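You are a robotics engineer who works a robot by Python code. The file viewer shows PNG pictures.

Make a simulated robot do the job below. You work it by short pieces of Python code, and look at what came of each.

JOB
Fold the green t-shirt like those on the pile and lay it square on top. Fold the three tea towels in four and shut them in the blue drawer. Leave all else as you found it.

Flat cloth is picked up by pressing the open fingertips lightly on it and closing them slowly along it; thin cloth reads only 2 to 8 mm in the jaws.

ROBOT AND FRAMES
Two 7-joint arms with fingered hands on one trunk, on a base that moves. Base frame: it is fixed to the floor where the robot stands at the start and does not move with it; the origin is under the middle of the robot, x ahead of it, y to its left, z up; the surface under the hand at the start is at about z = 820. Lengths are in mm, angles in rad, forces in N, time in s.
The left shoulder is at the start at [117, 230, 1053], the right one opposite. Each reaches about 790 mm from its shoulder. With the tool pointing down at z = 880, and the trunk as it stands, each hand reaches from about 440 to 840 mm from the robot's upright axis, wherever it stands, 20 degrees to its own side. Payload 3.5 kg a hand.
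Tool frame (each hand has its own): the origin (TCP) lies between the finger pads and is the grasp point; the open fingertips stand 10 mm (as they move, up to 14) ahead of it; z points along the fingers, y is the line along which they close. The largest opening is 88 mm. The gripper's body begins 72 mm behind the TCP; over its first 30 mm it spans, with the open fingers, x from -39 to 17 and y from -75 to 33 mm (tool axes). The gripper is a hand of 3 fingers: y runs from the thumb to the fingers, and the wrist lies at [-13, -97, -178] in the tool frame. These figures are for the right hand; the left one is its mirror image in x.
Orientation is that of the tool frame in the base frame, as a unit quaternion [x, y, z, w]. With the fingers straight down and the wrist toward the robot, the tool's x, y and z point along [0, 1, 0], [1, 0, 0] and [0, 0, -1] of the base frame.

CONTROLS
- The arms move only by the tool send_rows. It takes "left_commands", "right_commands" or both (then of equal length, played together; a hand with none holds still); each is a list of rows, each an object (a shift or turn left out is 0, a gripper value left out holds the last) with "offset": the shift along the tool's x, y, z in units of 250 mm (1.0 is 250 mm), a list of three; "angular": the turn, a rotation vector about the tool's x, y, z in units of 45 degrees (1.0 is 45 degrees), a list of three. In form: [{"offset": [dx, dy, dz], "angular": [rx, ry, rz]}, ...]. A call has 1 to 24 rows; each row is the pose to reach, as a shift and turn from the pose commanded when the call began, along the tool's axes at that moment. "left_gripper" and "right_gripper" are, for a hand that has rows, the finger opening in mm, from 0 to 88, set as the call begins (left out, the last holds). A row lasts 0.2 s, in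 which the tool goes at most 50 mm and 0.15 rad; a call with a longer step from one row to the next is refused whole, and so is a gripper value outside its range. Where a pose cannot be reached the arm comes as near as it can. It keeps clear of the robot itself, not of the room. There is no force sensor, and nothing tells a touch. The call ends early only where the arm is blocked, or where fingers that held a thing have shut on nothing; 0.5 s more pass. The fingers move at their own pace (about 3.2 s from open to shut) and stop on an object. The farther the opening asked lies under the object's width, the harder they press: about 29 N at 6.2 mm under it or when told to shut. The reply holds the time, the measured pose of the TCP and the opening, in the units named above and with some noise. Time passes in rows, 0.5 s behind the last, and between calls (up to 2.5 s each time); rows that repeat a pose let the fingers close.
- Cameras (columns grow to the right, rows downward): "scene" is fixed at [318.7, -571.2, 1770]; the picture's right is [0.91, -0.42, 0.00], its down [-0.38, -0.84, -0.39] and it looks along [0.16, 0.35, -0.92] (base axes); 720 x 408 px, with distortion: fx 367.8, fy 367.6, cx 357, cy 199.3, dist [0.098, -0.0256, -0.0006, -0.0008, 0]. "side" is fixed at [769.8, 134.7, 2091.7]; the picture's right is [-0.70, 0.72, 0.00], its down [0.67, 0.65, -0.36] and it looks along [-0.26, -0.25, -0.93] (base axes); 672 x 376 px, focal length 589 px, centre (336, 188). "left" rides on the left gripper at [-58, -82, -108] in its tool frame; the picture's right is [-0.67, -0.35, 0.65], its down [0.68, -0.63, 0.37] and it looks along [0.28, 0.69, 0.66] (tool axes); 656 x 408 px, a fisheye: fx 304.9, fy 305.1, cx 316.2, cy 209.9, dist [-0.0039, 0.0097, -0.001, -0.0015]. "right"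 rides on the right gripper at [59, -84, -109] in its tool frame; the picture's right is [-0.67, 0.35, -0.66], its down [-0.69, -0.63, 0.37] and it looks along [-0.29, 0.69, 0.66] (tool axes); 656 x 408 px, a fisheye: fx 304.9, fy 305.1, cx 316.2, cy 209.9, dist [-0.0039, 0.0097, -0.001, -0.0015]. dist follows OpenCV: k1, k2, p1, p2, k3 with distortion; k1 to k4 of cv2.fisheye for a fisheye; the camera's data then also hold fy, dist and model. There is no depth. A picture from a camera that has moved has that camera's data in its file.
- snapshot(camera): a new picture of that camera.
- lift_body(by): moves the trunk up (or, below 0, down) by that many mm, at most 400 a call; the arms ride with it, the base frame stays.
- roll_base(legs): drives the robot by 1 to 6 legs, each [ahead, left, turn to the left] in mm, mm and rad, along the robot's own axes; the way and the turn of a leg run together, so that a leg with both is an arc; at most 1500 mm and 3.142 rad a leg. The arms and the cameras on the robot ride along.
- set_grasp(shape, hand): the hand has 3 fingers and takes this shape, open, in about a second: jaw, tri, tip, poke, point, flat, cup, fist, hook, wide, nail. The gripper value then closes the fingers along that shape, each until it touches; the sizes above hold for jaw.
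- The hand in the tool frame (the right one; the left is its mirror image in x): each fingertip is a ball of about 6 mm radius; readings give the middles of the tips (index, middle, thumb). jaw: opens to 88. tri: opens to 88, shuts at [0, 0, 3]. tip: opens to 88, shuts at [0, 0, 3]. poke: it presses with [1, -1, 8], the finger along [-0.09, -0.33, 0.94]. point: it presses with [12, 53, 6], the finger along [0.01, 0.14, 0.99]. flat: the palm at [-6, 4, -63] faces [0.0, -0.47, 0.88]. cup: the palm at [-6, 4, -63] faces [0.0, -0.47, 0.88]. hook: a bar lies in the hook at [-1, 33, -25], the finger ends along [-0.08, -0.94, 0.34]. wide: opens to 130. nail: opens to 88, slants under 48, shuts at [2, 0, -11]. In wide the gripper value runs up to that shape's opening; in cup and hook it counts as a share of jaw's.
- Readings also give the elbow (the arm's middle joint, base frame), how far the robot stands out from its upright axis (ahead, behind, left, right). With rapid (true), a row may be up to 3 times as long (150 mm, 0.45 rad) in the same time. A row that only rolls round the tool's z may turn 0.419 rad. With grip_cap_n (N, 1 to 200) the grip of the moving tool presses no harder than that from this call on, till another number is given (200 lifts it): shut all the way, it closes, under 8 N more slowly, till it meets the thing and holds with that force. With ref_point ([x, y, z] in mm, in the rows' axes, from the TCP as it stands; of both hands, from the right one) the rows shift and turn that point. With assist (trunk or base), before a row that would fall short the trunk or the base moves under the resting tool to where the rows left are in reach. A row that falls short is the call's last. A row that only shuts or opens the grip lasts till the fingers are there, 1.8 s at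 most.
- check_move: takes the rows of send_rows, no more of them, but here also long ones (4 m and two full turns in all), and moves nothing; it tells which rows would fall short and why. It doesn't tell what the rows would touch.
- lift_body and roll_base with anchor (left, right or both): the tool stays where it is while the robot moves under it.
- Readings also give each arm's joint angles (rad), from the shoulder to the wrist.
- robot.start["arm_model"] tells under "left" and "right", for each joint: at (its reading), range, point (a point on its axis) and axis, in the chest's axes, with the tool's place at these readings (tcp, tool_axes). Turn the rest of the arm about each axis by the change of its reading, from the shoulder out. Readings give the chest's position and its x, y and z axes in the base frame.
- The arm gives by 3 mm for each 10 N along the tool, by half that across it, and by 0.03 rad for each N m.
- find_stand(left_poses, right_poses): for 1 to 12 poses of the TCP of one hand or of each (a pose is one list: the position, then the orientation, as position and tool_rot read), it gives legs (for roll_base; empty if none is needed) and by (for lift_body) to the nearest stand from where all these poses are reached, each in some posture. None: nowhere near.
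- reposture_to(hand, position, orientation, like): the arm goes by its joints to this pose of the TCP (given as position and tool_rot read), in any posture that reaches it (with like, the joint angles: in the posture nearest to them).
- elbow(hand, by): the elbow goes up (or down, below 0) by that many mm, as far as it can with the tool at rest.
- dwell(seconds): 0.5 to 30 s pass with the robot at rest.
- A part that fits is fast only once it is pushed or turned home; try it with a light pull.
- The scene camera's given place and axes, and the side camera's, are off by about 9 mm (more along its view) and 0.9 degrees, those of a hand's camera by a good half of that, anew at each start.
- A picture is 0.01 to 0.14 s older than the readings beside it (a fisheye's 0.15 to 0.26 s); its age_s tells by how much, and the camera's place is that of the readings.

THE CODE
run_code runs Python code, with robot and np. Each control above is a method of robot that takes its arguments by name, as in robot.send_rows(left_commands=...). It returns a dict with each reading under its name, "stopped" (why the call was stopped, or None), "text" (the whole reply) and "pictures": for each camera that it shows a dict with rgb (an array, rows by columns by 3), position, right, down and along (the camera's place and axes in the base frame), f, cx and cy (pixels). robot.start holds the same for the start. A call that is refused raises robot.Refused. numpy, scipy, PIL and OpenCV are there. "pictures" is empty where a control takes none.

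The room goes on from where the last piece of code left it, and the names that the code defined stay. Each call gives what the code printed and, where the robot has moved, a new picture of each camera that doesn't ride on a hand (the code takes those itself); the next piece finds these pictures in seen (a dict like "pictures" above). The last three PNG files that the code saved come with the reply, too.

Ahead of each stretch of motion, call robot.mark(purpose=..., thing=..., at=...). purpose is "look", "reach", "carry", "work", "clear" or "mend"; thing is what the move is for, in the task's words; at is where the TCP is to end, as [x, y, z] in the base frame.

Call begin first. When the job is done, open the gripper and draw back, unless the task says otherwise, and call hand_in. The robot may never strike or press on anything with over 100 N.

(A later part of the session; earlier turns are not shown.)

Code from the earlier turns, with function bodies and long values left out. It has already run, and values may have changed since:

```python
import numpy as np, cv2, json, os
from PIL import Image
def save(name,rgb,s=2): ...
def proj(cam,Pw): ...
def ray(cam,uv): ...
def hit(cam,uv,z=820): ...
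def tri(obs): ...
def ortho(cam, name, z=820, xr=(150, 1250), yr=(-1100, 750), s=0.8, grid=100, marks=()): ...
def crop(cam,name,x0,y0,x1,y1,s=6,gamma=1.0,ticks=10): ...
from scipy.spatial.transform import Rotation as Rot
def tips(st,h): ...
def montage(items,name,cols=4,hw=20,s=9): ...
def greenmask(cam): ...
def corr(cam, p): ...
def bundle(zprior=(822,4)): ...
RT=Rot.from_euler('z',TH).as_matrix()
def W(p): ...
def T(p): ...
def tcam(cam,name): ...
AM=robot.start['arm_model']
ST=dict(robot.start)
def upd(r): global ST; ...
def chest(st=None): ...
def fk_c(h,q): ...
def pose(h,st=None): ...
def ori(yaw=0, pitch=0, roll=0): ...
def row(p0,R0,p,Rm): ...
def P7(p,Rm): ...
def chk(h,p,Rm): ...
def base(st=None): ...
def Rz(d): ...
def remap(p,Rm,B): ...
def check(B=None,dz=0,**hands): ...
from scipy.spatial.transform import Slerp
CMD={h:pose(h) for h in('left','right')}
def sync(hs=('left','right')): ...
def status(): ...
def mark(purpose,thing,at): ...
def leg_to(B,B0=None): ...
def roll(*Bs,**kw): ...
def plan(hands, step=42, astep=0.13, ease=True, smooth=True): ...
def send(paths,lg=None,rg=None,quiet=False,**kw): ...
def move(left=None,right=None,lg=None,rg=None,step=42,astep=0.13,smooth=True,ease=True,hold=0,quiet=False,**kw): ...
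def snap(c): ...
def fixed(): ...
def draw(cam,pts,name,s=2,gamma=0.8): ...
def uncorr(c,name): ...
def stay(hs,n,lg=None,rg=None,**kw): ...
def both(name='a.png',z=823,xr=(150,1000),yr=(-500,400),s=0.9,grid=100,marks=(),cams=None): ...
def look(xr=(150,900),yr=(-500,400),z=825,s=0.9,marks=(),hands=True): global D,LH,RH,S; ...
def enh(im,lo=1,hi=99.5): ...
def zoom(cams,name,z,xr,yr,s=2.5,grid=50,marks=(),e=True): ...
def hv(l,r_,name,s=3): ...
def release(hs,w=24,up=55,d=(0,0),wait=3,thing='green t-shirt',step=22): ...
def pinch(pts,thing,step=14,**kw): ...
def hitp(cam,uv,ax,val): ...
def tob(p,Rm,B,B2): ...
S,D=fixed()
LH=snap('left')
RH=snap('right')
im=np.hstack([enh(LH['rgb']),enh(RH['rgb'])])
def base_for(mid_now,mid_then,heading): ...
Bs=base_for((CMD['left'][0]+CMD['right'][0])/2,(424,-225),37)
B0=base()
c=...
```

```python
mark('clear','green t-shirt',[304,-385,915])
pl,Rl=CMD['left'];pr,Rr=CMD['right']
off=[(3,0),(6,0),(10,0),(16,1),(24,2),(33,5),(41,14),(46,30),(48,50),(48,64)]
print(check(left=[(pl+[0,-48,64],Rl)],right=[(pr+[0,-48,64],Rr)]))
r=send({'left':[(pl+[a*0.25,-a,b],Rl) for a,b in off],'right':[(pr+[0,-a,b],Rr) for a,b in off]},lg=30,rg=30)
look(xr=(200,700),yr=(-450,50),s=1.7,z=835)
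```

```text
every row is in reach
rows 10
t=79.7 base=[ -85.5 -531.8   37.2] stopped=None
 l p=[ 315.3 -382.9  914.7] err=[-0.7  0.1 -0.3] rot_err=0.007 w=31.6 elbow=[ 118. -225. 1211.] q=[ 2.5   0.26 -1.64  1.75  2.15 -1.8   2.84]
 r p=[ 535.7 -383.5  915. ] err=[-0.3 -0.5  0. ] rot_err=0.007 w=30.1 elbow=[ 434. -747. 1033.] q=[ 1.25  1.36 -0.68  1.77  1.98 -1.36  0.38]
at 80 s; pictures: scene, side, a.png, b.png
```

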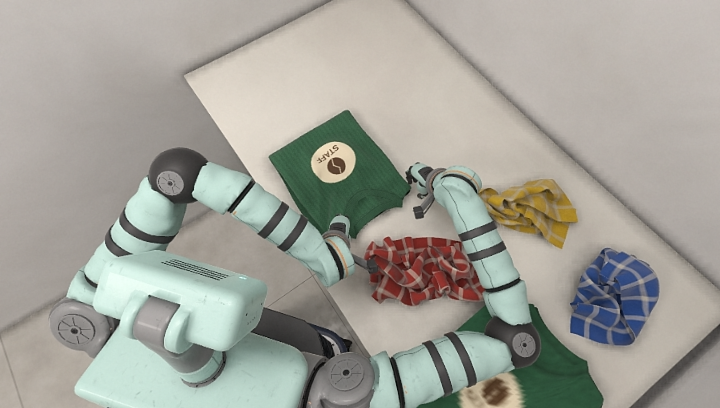

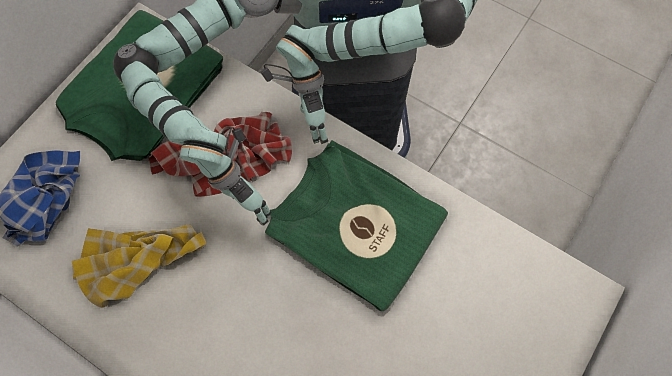

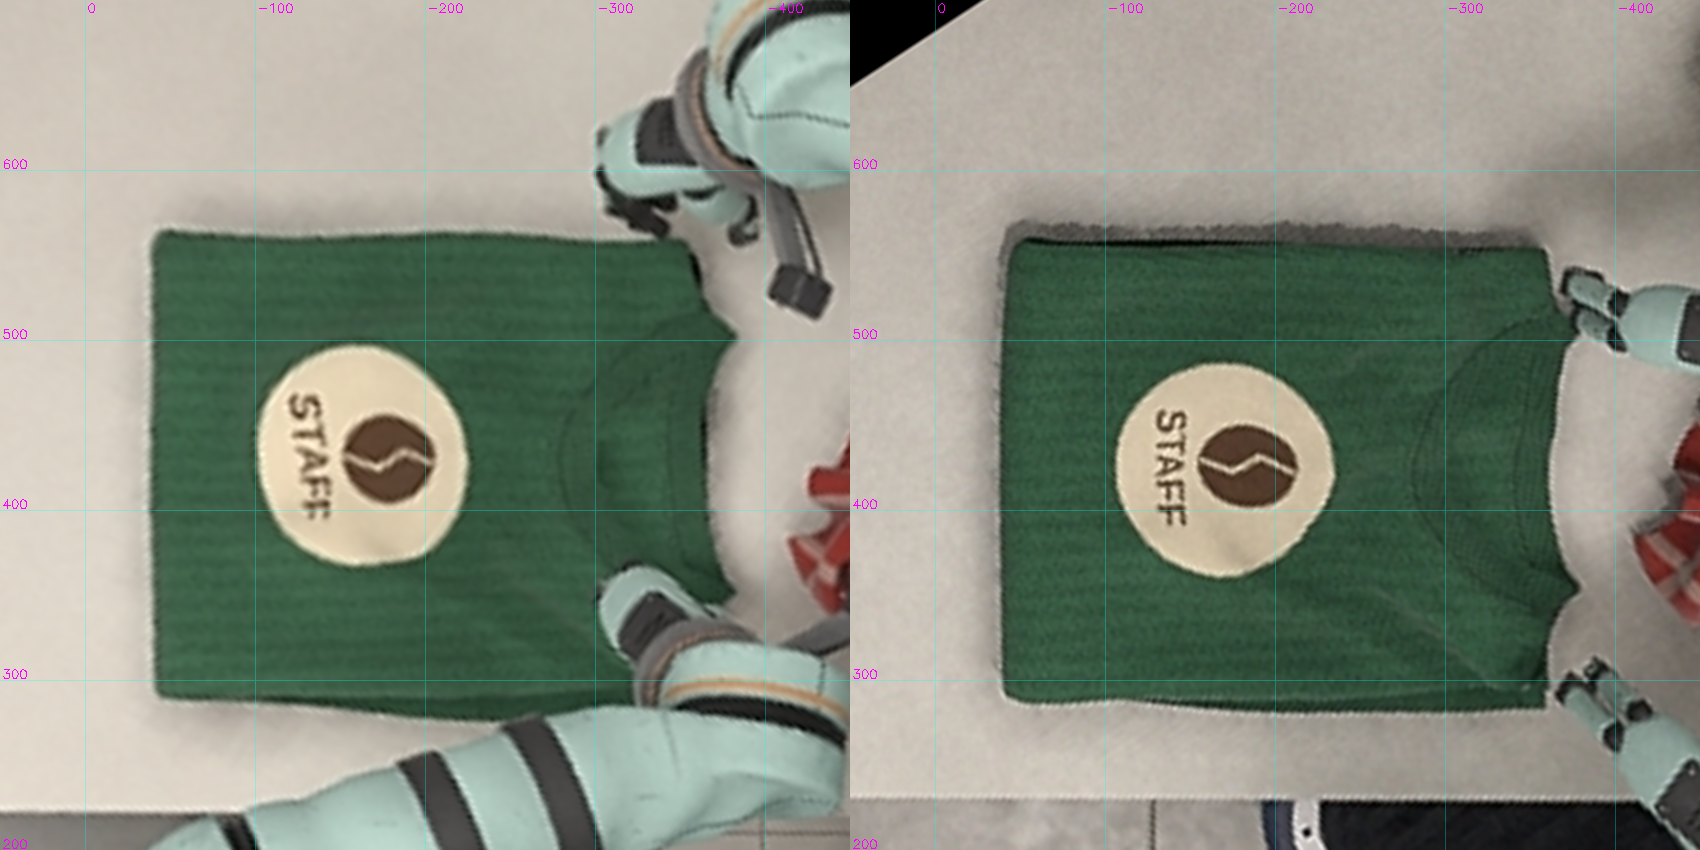

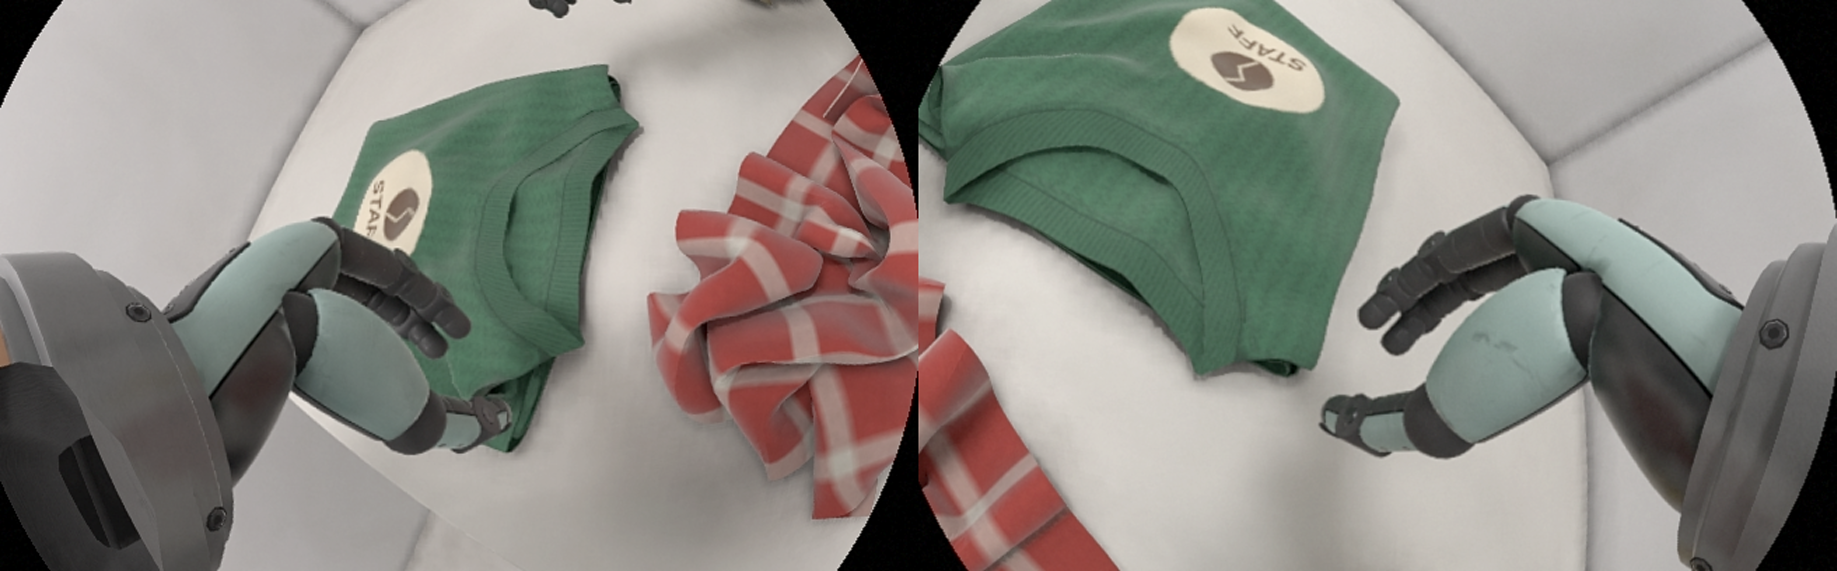

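```python
def ik(h,q,p,Rm,B,ch=None,iters=60):
    # min-norm IK in table frame for base B ; ch=(chest pos, chest R) relative to the base
    q=np.array(q,float);rg=np.array(AM[h]['range'])
    cpos,cRm=ch or chest_rel()
    Rb=Rz(B[2]);o=Rb@cpos+[B[0],B[1],0];Rc_=Rb@cRm
    pt=Rc_.T@(np.asarray(p)-o);Rt_=Rc_.T@Rm
    for _ in range(iters):
        x,Rx,pts,ax=fk_c(h,q);x=x+Rx@OFF[h]
        e=np.concatenate([pt-x,300*Rot.from_matrix(Rt_@Rx.T).as_rotvec()])
        if np.linalg.norm(e)<0.3: break
        J=np.vstack([np.cross(ax,x-pts).T,300*ax.T])
        dq=J.T@np.linalg.solve(J@J.T+100*np.eye(6),e);dq*=min(1,0.2/np.abs(dq).max())
        q=np.clip(q+dq,rg[:,0]+.02,rg[:,1]-.02)
    return q,np.linalg.norm(e),pts@Rc_.T+o
def chest_rel():
    B=base();c,cr=chest();return Rz(-B[2])@(T(c)-[B[0],B[1],0]),Rz(-B[2])@RT.T@cr
OFF={'left':np.array([-0.8,4.5,2.8]),'right':np.array([-1.2,3.9,3.0])}
def sim(h,seq,q=None,n=6,ch=None):
    # seq: [(B,p,R)]
    q=np.array(ST[h+'_joint angles'] if q is None else q);Bp=base();pp,Rp=CMD[h]
    for B,p,Rm in seq:
        pp,Rp=tob(pp,Rp,Bp,B);sl=Slerp([0,1],Rot.from_matrix([Rp,Rm]));ev=[]
        for t in np.linspace(0,1,n+1)[1:]:
            q,e,pts=ik(h,q,pp+(np.asarray(p)-pp)*t,sl([t]).as_matrix()[0],B,ch);ev.append(pts[3])
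        ev=np.array(ev)
        print(h[0],np.round(p),'e=%.0f'%e,'elbow',pts[3].round(0),'v %.0f..%.0f zmin %.0f'%(ev[:,1].min(),ev[:,1].max(),ev[:,2].min()),'wrist',pts[5].round(0),q.round(2))
        Bp,pp,Rp=B,np.asarray(p,float),Rm
    return q
def checkseq(L_=None,R_=None,dz=0):
    kw={}
    for h,s in(('left',L_),('right',R_)):
        if s: kw[h]=[remap(p,Rm,B) for B,p,Rm in s]
    return check(dz=dz,**kw)
C=(-40,-60,-48);Dd=(-20,-440,-35)
Ls=[(C,[530,-347,900],ori(-90)),(C,[530,-347,832],ori(-90)),(C,[520,-260,1100],ori(-80)),(Dd,[270,-722,1215],ori(-20)),(Dd,[270,-722,1170],ori(-15)),(Dd,[430,-722,1060],ori(-5)),(Dd,[552,-722,868],ori(0))]
Rs=[(C,[312,-347,900],ori(-80)),(C,[312,-347,832],ori(-80)),(C,[310,-320,1100],ori(-70)),(Dd,[270,-940,1215],ori(-15)),(Dd,[270,-940,1170],ori(-10)),(Dd,[430,-940,1060],ori(-5)),(Dd,[552,-940,868],ori(0))]
print(checkseq(Ls,Rs));sim('left',Ls);sim('right',Rs)
```

```text
every row is in reach
l [ 530 -347  900] e=0 elbow [ 508.   39. 1093.] v -208..39 zmin 1093 wrist [ 544. -246. 1081.] [ 1.68  1.42 -1.3   1.75  2.03 -1.01  0.24]
l [ 530 -347  832] e=0 elbow [ 512.   35. 1067.] v 35..39 zmin 1067 wrist [ 543. -246. 1013.] [ 1.56  1.37 -1.34  1.75  1.88 -0.85  0.21]
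l [ 520 -260 1100] e=0 elbow [ 477.   99. 1158.] v 53..99 zmin 1089 wrist [ 516. -158. 1281.] [ 2.08  1.65 -1.2   1.76  2.41 -1.58  0.59]
l [ 270 -722 1215] e=0 elbow [ 293. -420. 1328.] v -420..-192 zmin 1177 wrist [ 180. -675. 1396.] [ 2.95  0.58 -1.57  1.36  2.78 -2.19  2.35]
l [ 270 -722 1170] e=0 elbow [ 298. -424. 1325.] v -424..-420 zmin 1325 wrist [ 176. -683. 1351.] [ 2.93  0.58 -1.61  1.5   2.74 -2.11  2.48]
l [ 430 -722 1060] e=0 elbow [ 399. -422. 1262.] v -423..-422 zmin 1262 wrist [ 330. -700. 1241.] [ 2.59  0.74 -1.72  1.64  2.33 -1.94  2.47]
l [ 552 -722  868] e=0 elbow [ 470. -437. 1141.] v -437..-424 zmin 1141 wrist [ 451. -709. 1049.] [ 2.13  0.73 -1.8   1.55  1.8  -1.65  2.42]
r [ 312 -347  900] e=0 elbow [  95. -431. 1200.] v -606..-431 zmin 1040 wrist [ 283. -250. 1081.] [ 2.43  0.34 -1.72  1.75  2.21 -1.87  2.98]
r [ 312 -347  832] e=0 elbow [ 116. -411. 1182.] v -429..-411 zmin 1182 wrist [ 283. -250. 1013.] [ 2.42  0.23 -1.89  1.74  2.08 -1.64  2.98]
r [ 310 -320 1100] e=0 elbow [  25. -387. 1298.] v -411..-387 zmin 1209 wrist [ 265. -229. 1281.] [ 2.8   0.48 -1.63  1.53  2.58 -2.    2.55]
r [ 270 -940 1215] e=0 elbow [ -44. -956. 1206.] v -956..-807 zmin 1206 wrist [ 170. -925. 1396.] [ 2.34  1.38 -1.13  1.49  2.49 -2.04  1.09]
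r [ 270 -940 1170] e=0 elbow [ -61. -969. 1182.] v -969..-959 zmin 1182 wrist [ 169. -934. 1351.] [ 2.2   1.46 -1.08  1.63  2.44 -1.89  0.96]
r [ 430 -940 1060] e=0 elbow [  63. -962. 1133.] v -973..-962 zmin 1133 wrist [ 329. -943. 1241.] [ 1.97  1.05 -1.1   1.34  2.06 -1.56  0.72]
r [ 552 -940  868] e=0 elbow [ 169. -900. 1032.] v -960..-900 zmin 1032 wrist [ 451. -951. 1049.] [ 1.74  0.57 -1.1   0.75  1.8  -1.17  0.22]
at 80 s; pictures: scene, side
```

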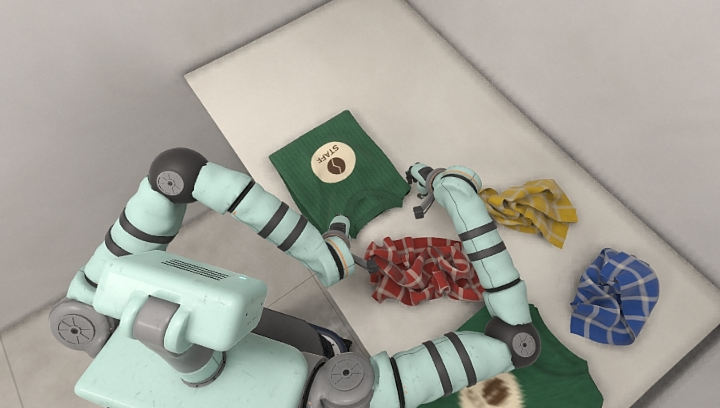

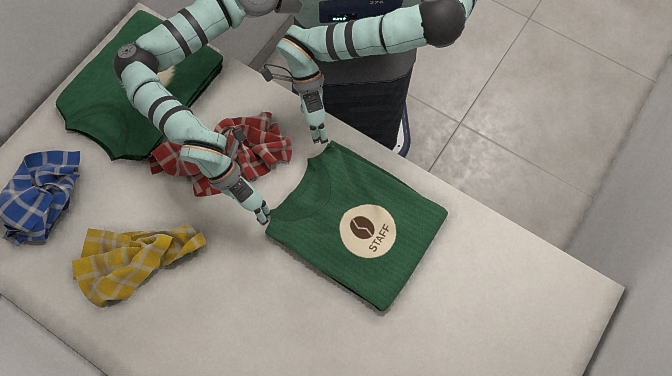

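```python
C=(-40,-45,-52)
Ls=[(C,[530,-347,900],ori(-90)),(C,[530,-347,832],ori(-90))]
Rs=[(C,[312,-347,900],ori(-72)),(C,[312,-347,832],ori(-72))]
c=checkseq(Ls,Rs);print(c);sim('left',Ls);sim('right',Rs)
if c.startswith('every'):
    mark('reach','green t-shirt',[530,-347,900])
    move(left=[remap(*Ls[0][1:],C)],right=[remap(*Rs[0][1:],C)],lg=38,rg=38)
    roll(C)
    look(xr=(200,700),yr=(-450,50),s=1.7,z=835)
```

```text
every row is in reach
l [ 530 -347  900] e=0 elbow [ 511.   39. 1101.] v -218..39 zmin 1101 wrist [ 543. -246. 1081.] [ 1.69  1.5  -1.35  1.77  2.03 -0.98  0.24]
l [ 530 -347  832] e=0 elbow [ 515.   33. 1076.] v 33..39 zmin 1076 wrist [ 543. -246. 1013.] [ 1.57  1.46 -1.39  1.78  1.88 -0.8   0.21]
r [ 312 -347  900] e=0 elbow [  77. -461. 1135.] v -583..-461 zmin 1038 wrist [ 270. -255. 1081.] [ 2.18  0.34 -1.46  1.74  2.07 -2.15  2.93]
r [ 312 -347  832] e=0 elbow [  87. -464. 1087.] v -464..-461 zmin 1087 wrist [ 270. -255. 1013.] [ 2.04  0.28 -1.53  1.74  1.9  -2.1   2.97]
rows 12
t=83.3 base=[ -85.6 -531.7   37.2] stopped=None
 l p=[224.3  33.7 899.4] err=[ 0.3 -0.6 -0.6] rot_err=0.003 w=37.9 elbow=[-162.   21. 1099.] q=[ 1.68  1.49 -1.33  1.79  2.   -0.98  0.27]
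 r p=[ 222.1 -183.6  899.4] err=[ 1.   0.2 -0.6] rot_err=0.004 w=36.8 elbow=[ 334. -423. 1137.] q=[ 2.17  0.36 -1.47  1.77  2.06 -2.14  2.94]
t=87.7 base=[-35.7 -42.1 -54.3] stopped=None
 l p=[ 523.8 -369.8  900.5] err=[0. 0. 0.] rot_err=0.000 w=37.9 elbow=[ 522.   16. 1100.] q=[ 1.68  1.49 -1.33  1.79  2.   -0.98  0.27]
 r p=[ 306.3 -362.   899.9] err=[0. 0. 0.] rot_err=0.000 w=36.8 elbow=[  65. -467. 1137.] q=[ 2.18  0.36 -1.47  1.77  2.06 -2.14  2.94]
at 88 s; pictures: scene, side, a.png, b.png
```

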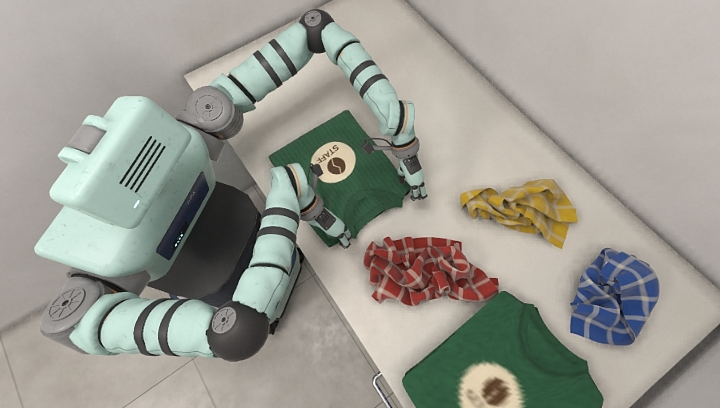

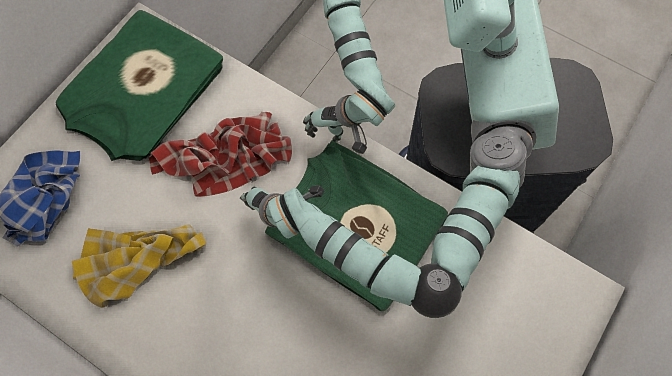

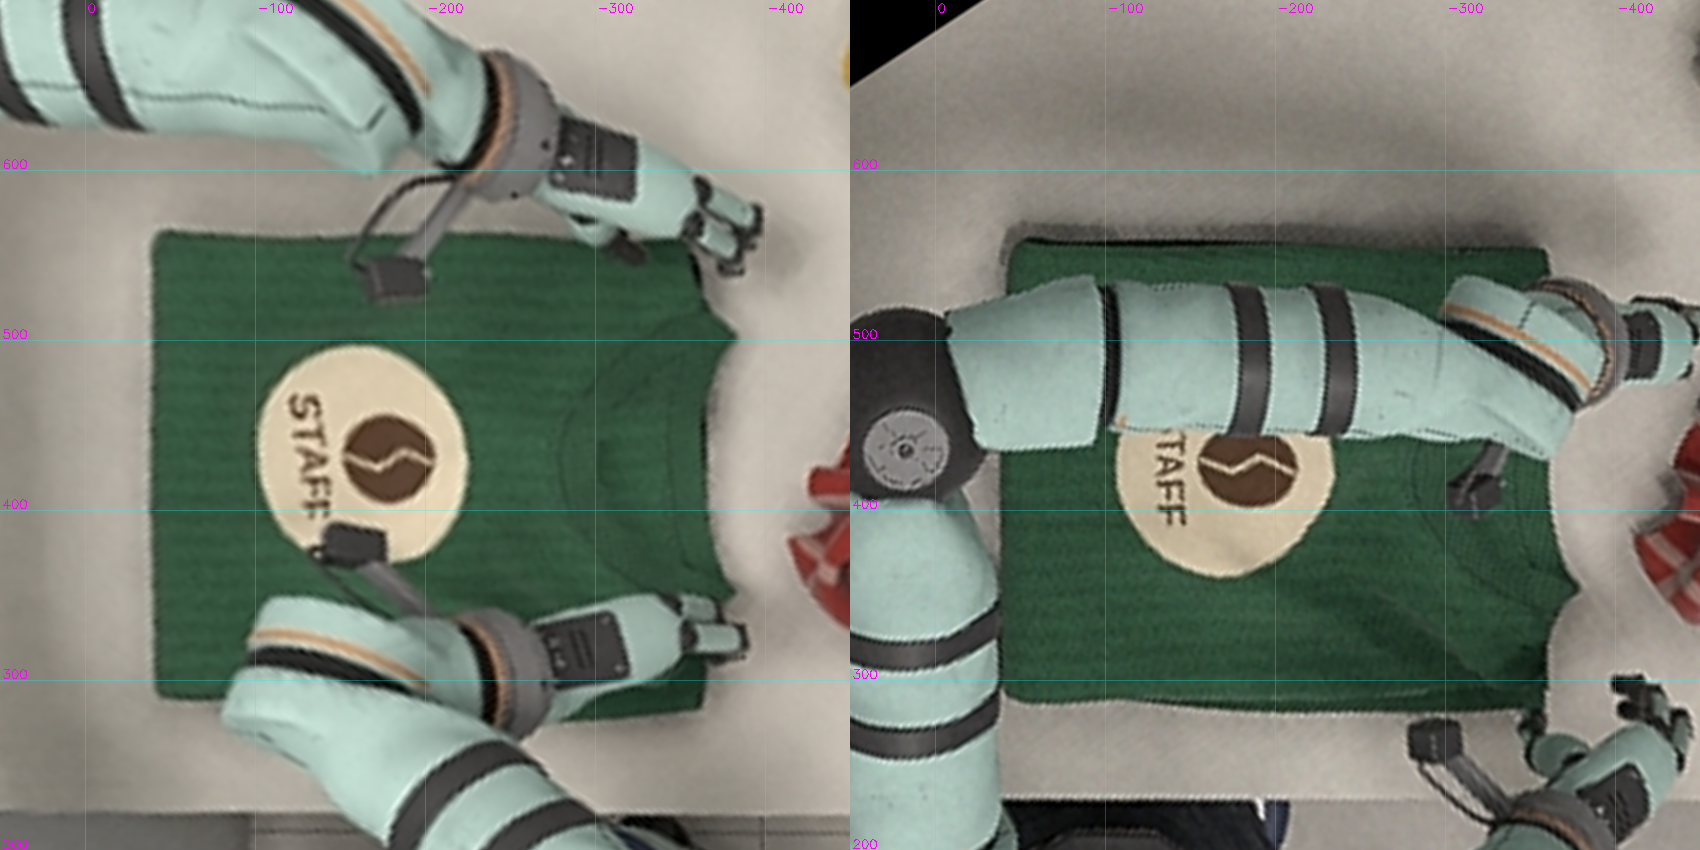

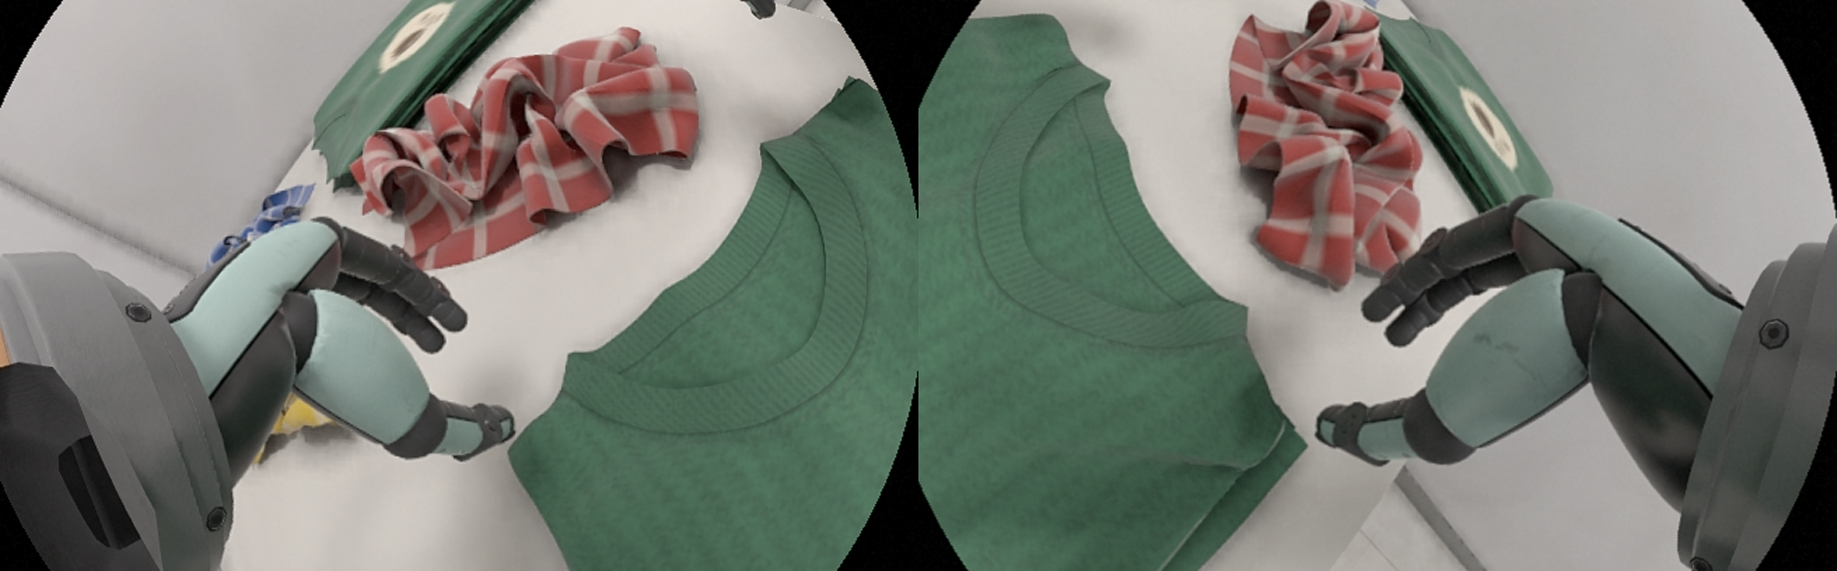

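```python
gl=np.array([532,-346,832.]);gr=np.array([311,-345,832.])
mark('reach','green t-shirt',gl)
move(left=[(gl+[0,0,32],ori(-90)),(gl,ori(-90))],right=[(gr+[0,0,32],ori(-73)),(gr,ori(-73))],step=18)
a0=snap('left');b0=snap('right')
mark('work','green t-shirt',gl)
stay(('left','right'),1,lg=0,rg=0)
print(ST['left_fingertips'],ST['right_fingertips'])
look(xr=(200,700),yr=(-450,50),s=1.7,z=835)
hv(LH,RH,'c.png')
```

```text
rows 6
t=89.5 base=[-35.8 -42.1 -54.3] stopped=None
 l p=[ 532.2 -344.9  836.2] err=[0.2 1.1 4.2] rot_err=0.005 w=38.7 elbow=[ 523.   31. 1081.] q=[ 1.53  1.52 -1.36  1.83  1.84 -0.8   0.27]
 r p=[ 311.4 -344.2  835.8] err=[0.4 0.8 3.8] rot_err=0.010 w=37.5 elbow=[  82. -461. 1090.] q=[ 2.05  0.26 -1.53  1.74  1.9  -2.09  2.97]
rows 1
t=92.3 base=[-35.8 -42.1 -54.3] stopped=None
 l p=[ 532.1 -344.8  835.8] err=[0.1 1.2 3.8] rot_err=0.004 w=0.0 elbow=[ 523.   32. 1081.] q=[ 1.53  1.52 -1.36  1.84  1.84 -0.8   0.27]
 r p=[ 311.4 -343.6  835.4] err=[0.4 1.4 3.4] rot_err=0.005 w=0.0 elbow=[  83. -461. 1091.] q=[ 2.05  0.26 -1.53  1.74  1.9  -2.09  2.97]
[[-4.8, -3.5, 1.4], [9.4, -3.5, 1.5], [1.0, -15.8, 1.2]] [[5.3, -2.4, 2.1], [-9.3, -2.3, 1.7], [1.0, -16.7, 2.3]]
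at 93 s; pictures: scene, side, a.png, b.png, c.png
```

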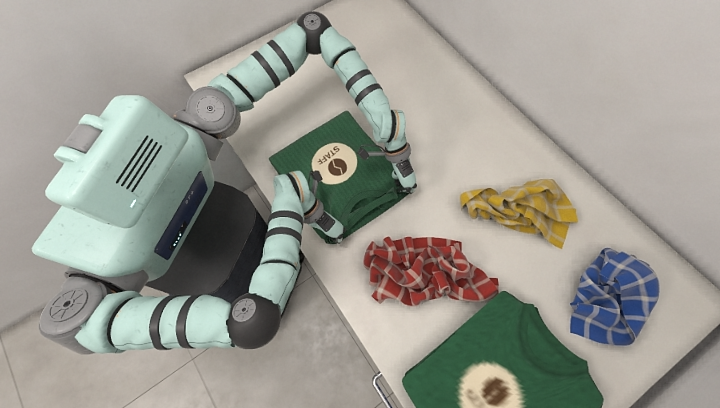

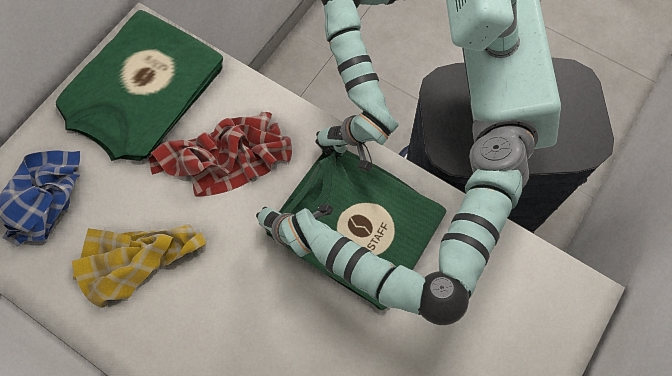

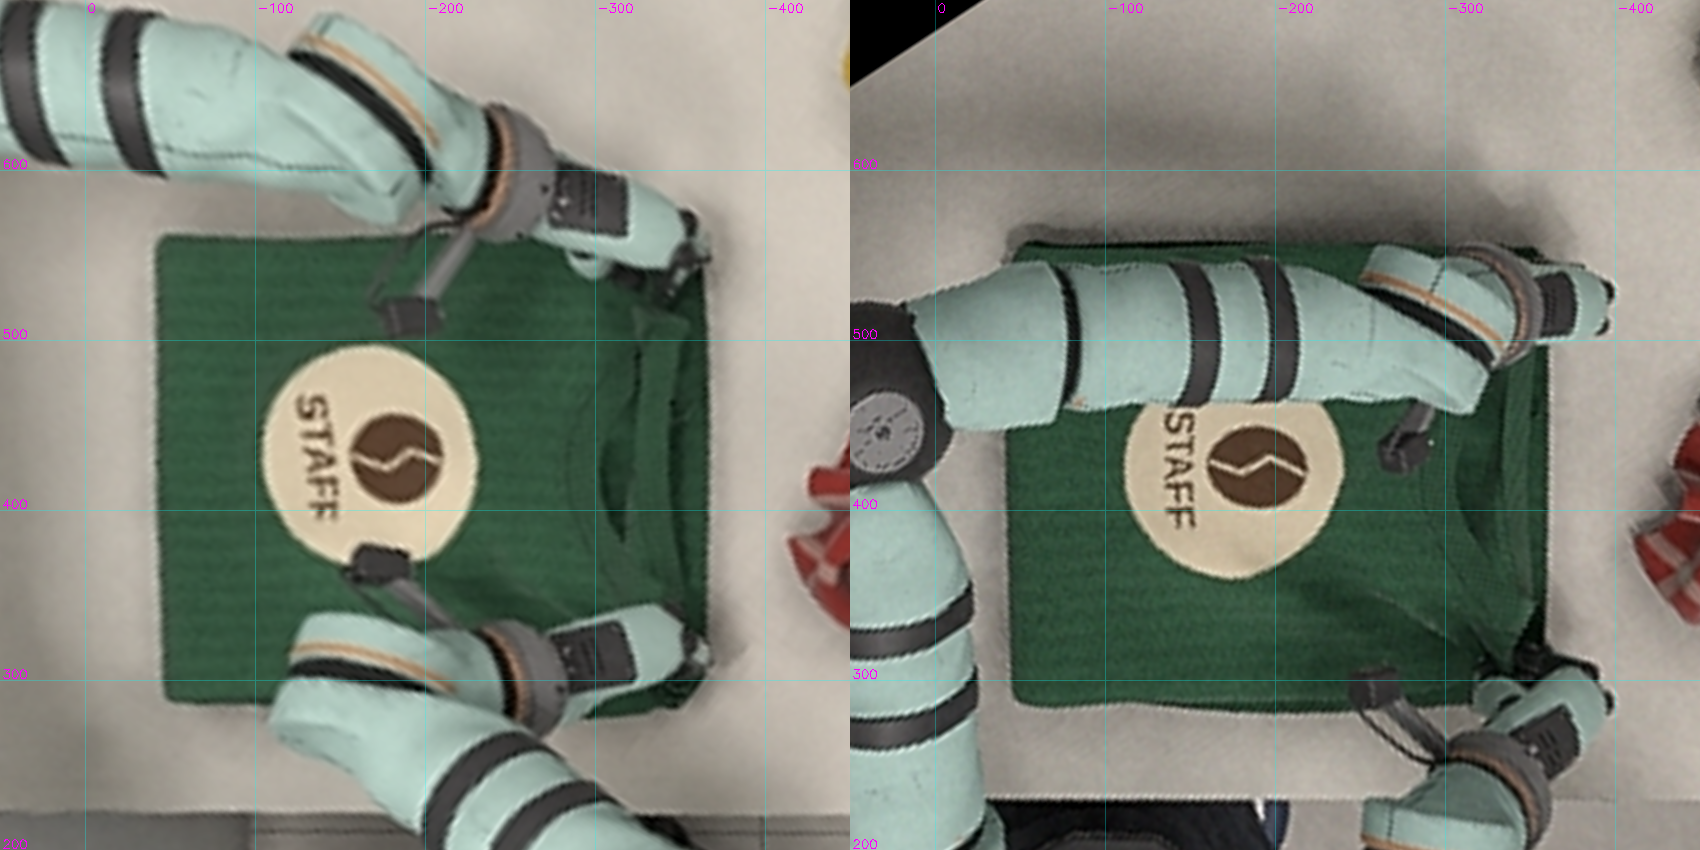

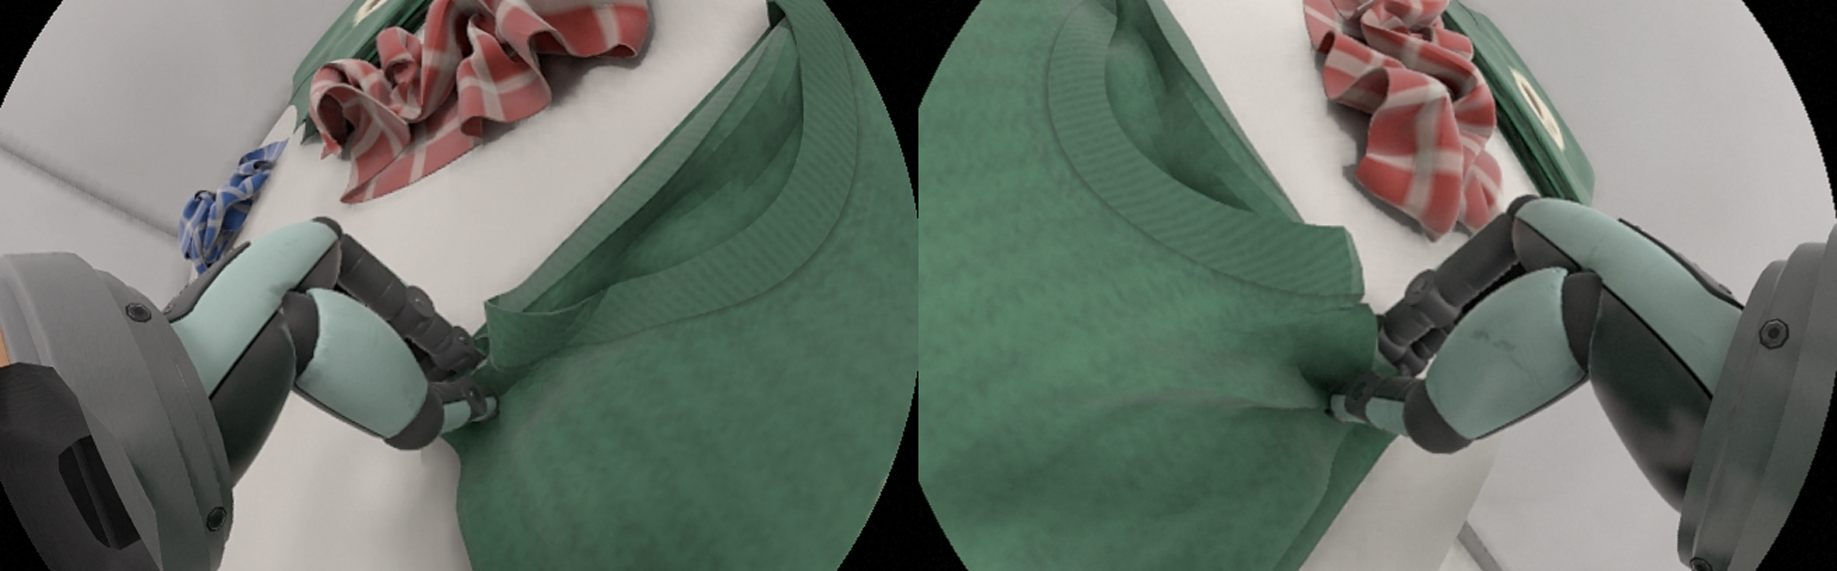

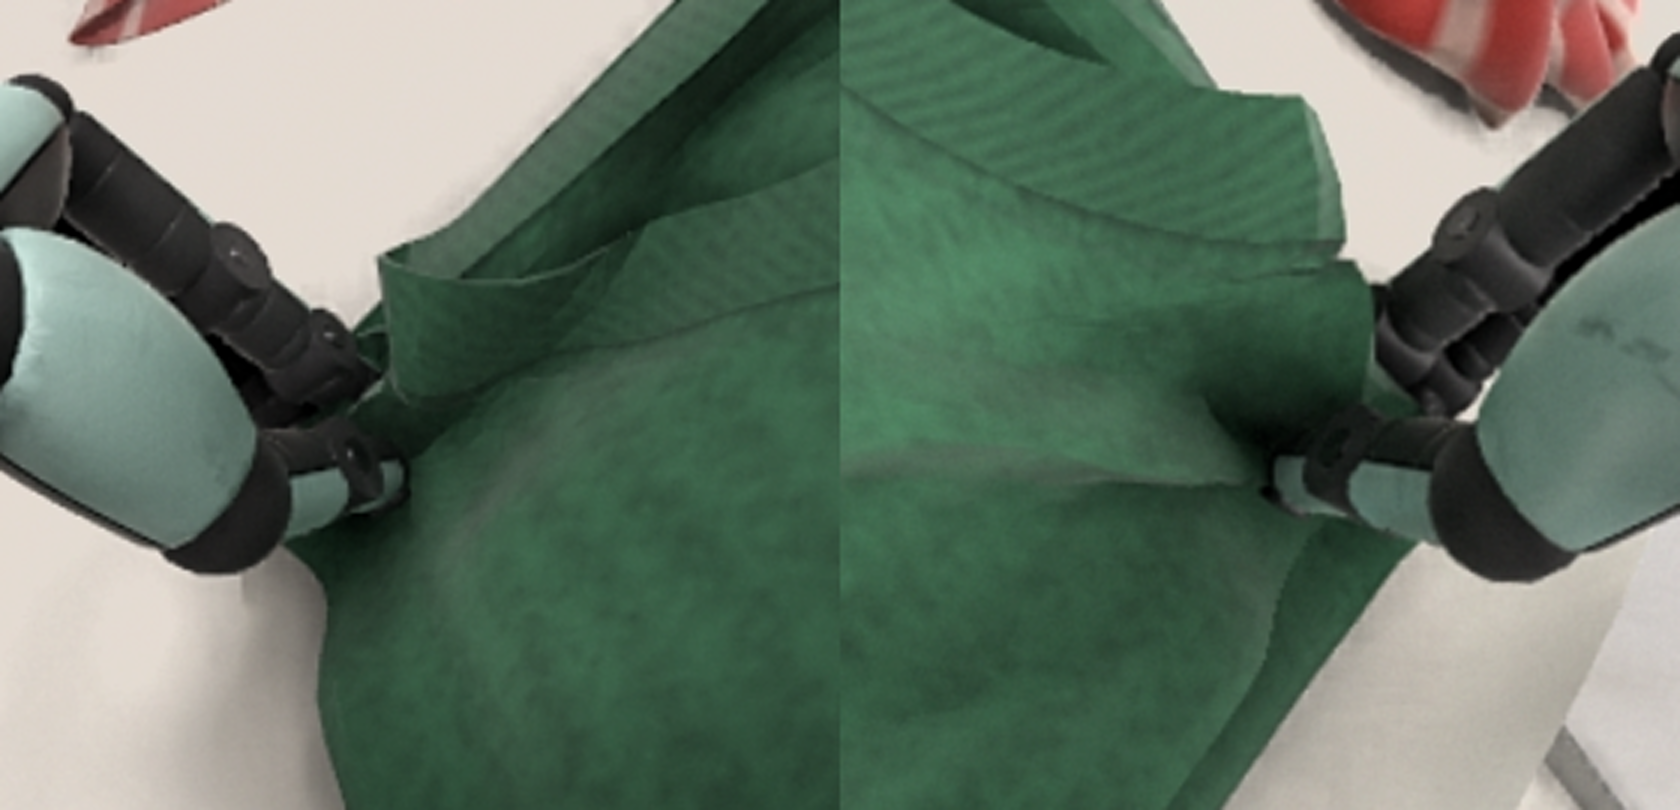

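```python
mark('carry','green t-shirt',gl+[0,4,44])
move(left=[(gl+[0,4,44],None)],right=[(gr+[0,4,44],None)],step=16)
look(xr=(200,700),yr=(-450,50),s=1.7,z=823)
crop(S,'c.png',300,150,440,260,10,0.7)
```

```text
rows 4
t=93.7 base=[-35.8 -42.1 -54.3] stopped=None
 l p=[ 533.5 -340.7  876.5] err=[1.5 1.3 0.5] rot_err=0.004 w=0.0 elbow=[ 519.   43. 1096.] q=[ 1.59  1.57 -1.32  1.86  1.94 -0.9   0.28]
 r p=[ 312.3 -340.7  876.3] err=[1.3 0.3 0.3] rot_err=0.002 w=0.0 elbow=[  80. -454. 1126.] q=[ 2.16  0.29 -1.5   1.75  2.02 -2.11  2.96]
at 94 s; pictures: scene, side, a.png, b.png, c.png
```

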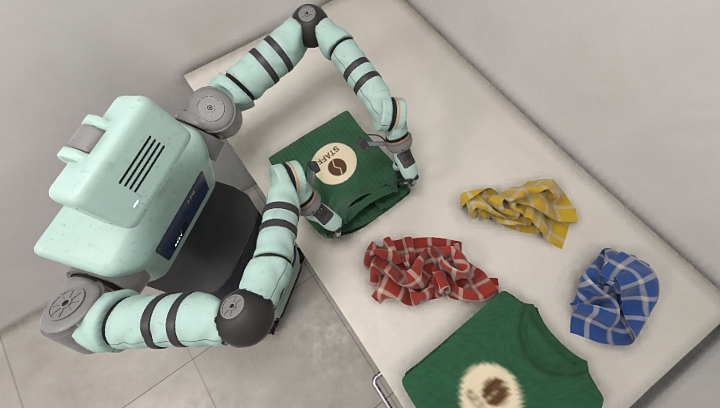

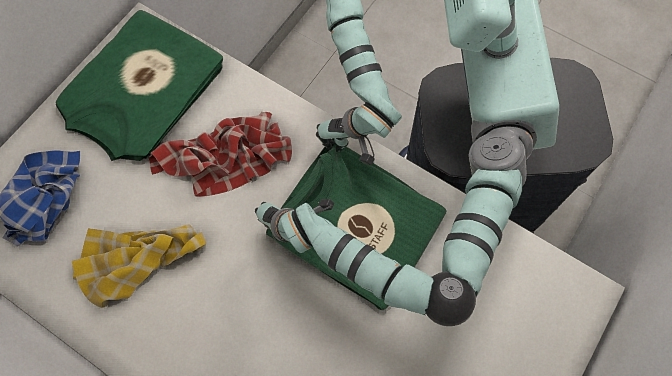

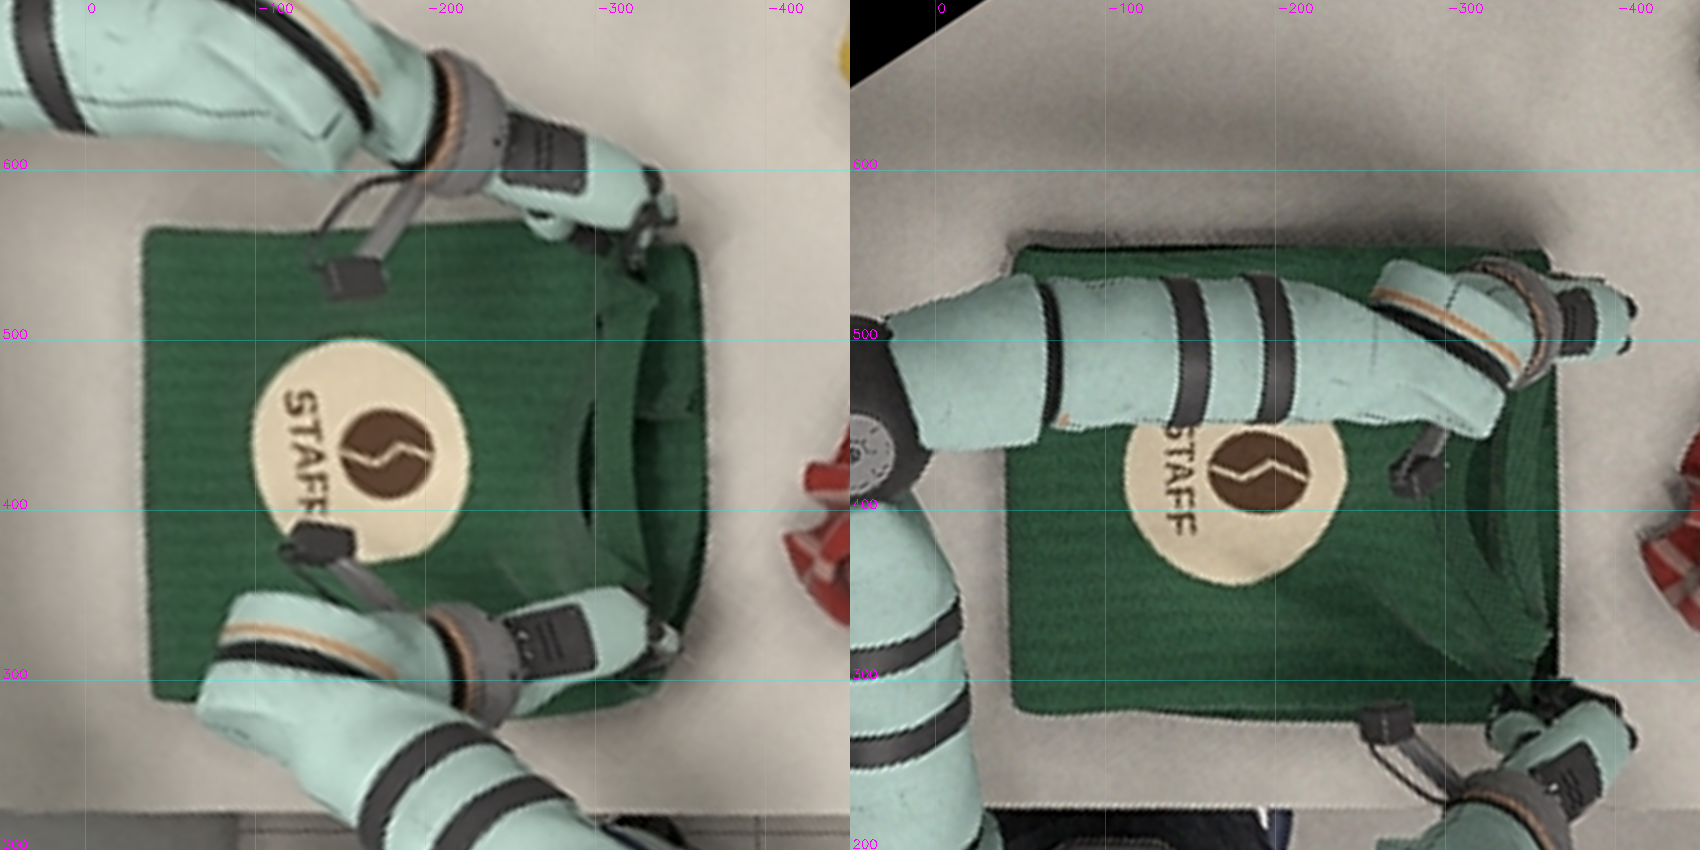

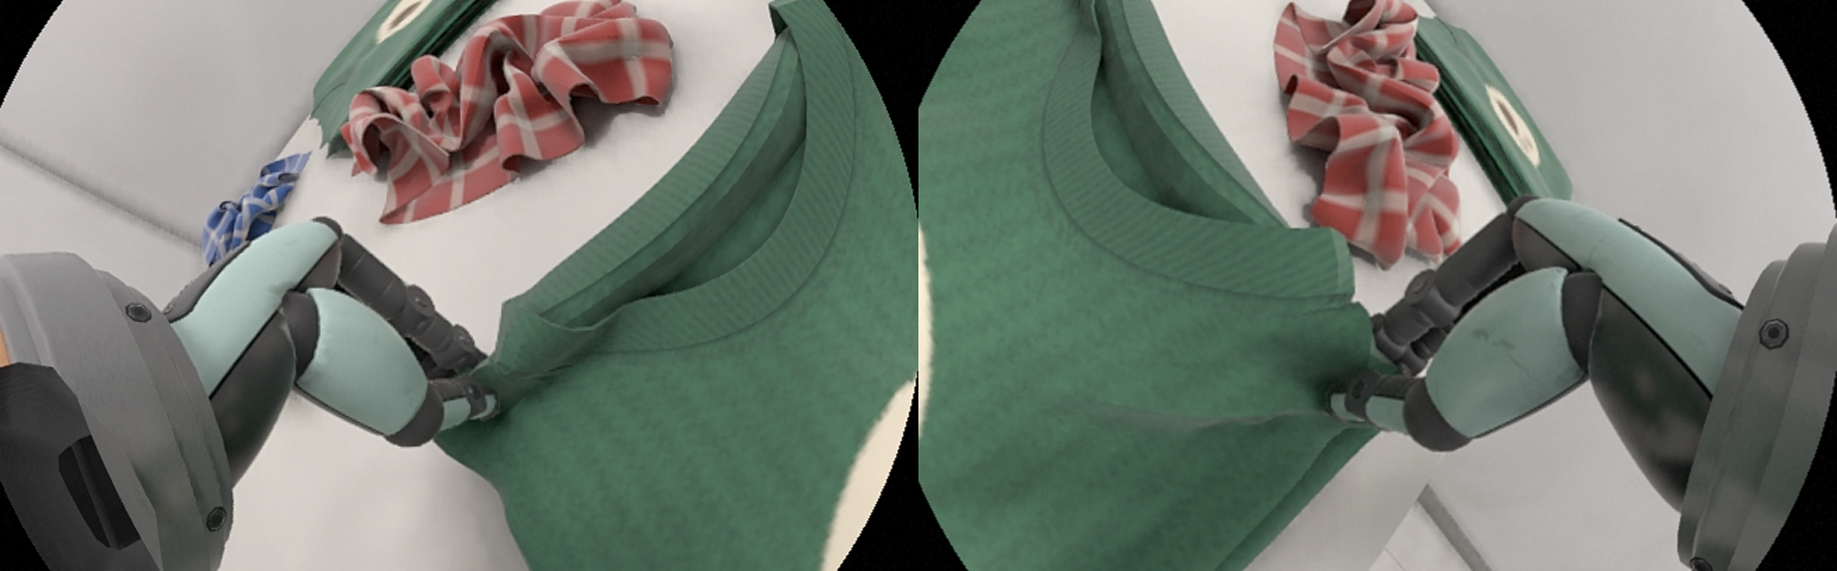

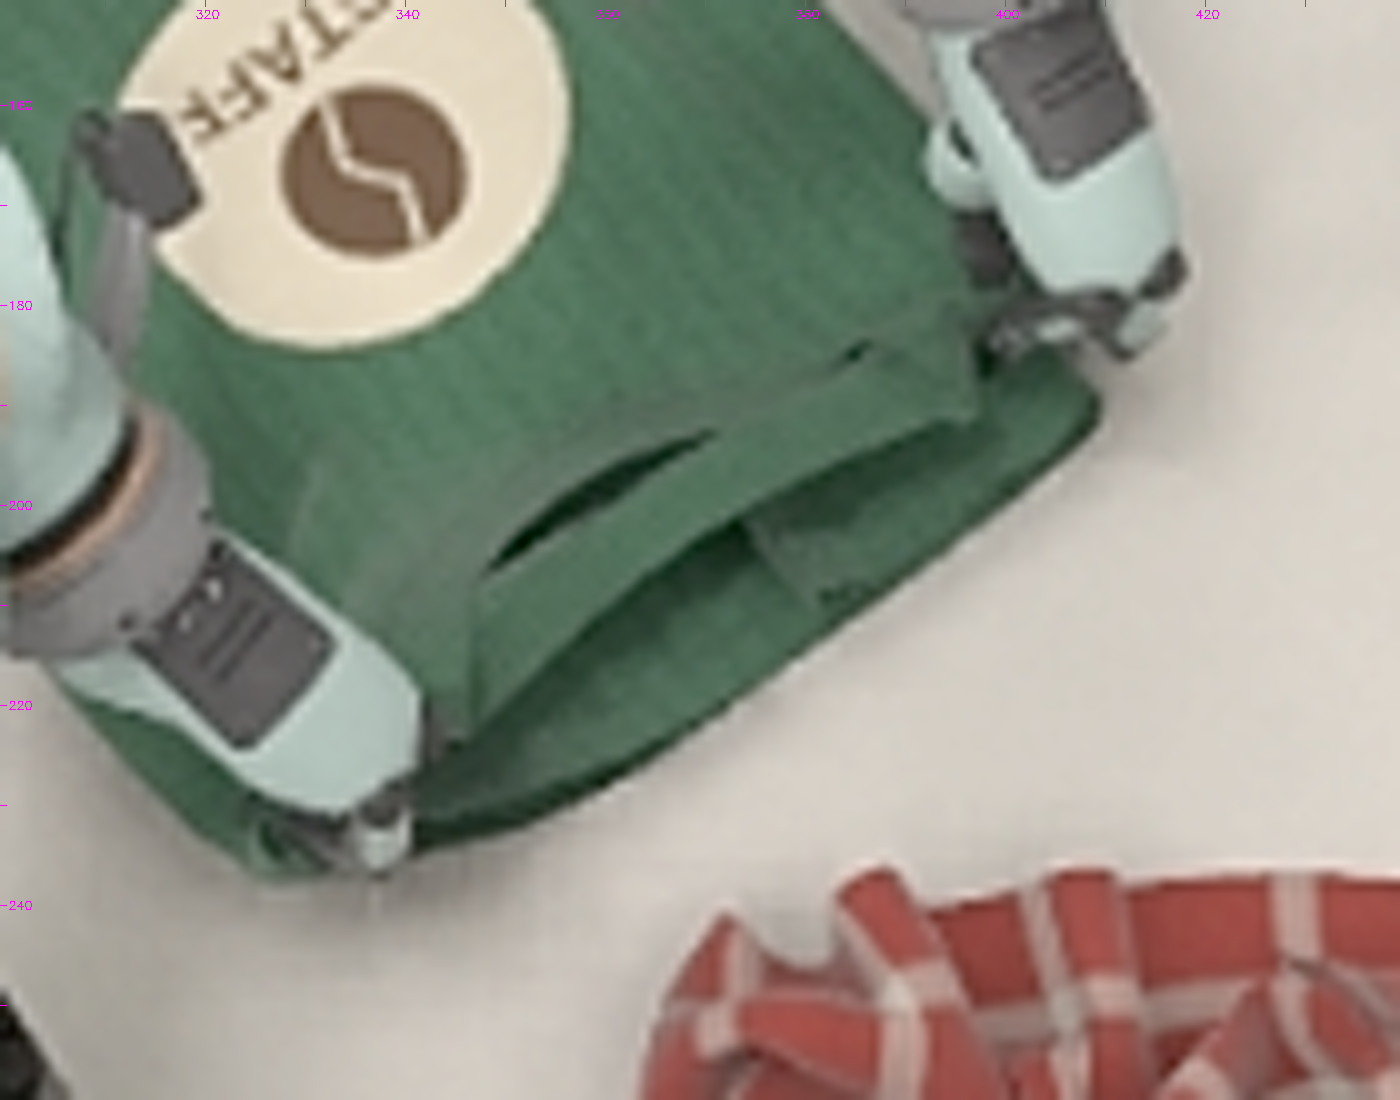

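```python
mark('mend','green t-shirt',[532,-350,846])
move(left=[([532,-350,846],None)],right=[([311,-346,842],None)],step=18,quiet=True)
pl=CMD['left'][0]
send({'left':[(pl,CMD['left'][1])]*2+plan({'left':[([533,-352,858],ori(-90,-13))]},step=8,astep=0.05)['left']},lg=42)
look(xr=(200,700),yr=(-450,50),s=1.7,z=823)
crop(S,'c.png',300,150,440,260,10,0.7)
print(T(tips(ST,'left')))
```

```text
rows 8
t=97.8 base=[-35.8 -42.1 -54.3] stopped=None
 l p=[ 533.2 -351.5  857.8] err=[ 0.2  0.5 -0.2] rot_err=0.004 w=42.3 elbow=[ 524.  -10. 1090.] q=[ 1.68  1.4  -1.38  1.7   2.04 -1.2   0.37]
 r p=[ 312.1 -345.8  842.1] err=[1.1 0.2 0.1] rot_err=0.004 w=0.0 elbow=[  83. -459. 1099.] q=[ 2.08  0.26 -1.53  1.75  1.92 -2.1   2.97]
[[ 528.5421908  -376.83202105  848.86246938]
 [ 542.2403105  -376.99665409  848.25880331]
 [ 533.33151196 -324.06621535  861.69688217]]
at 98 s; pictures: scene, side, a.png, b.png, c.png
```

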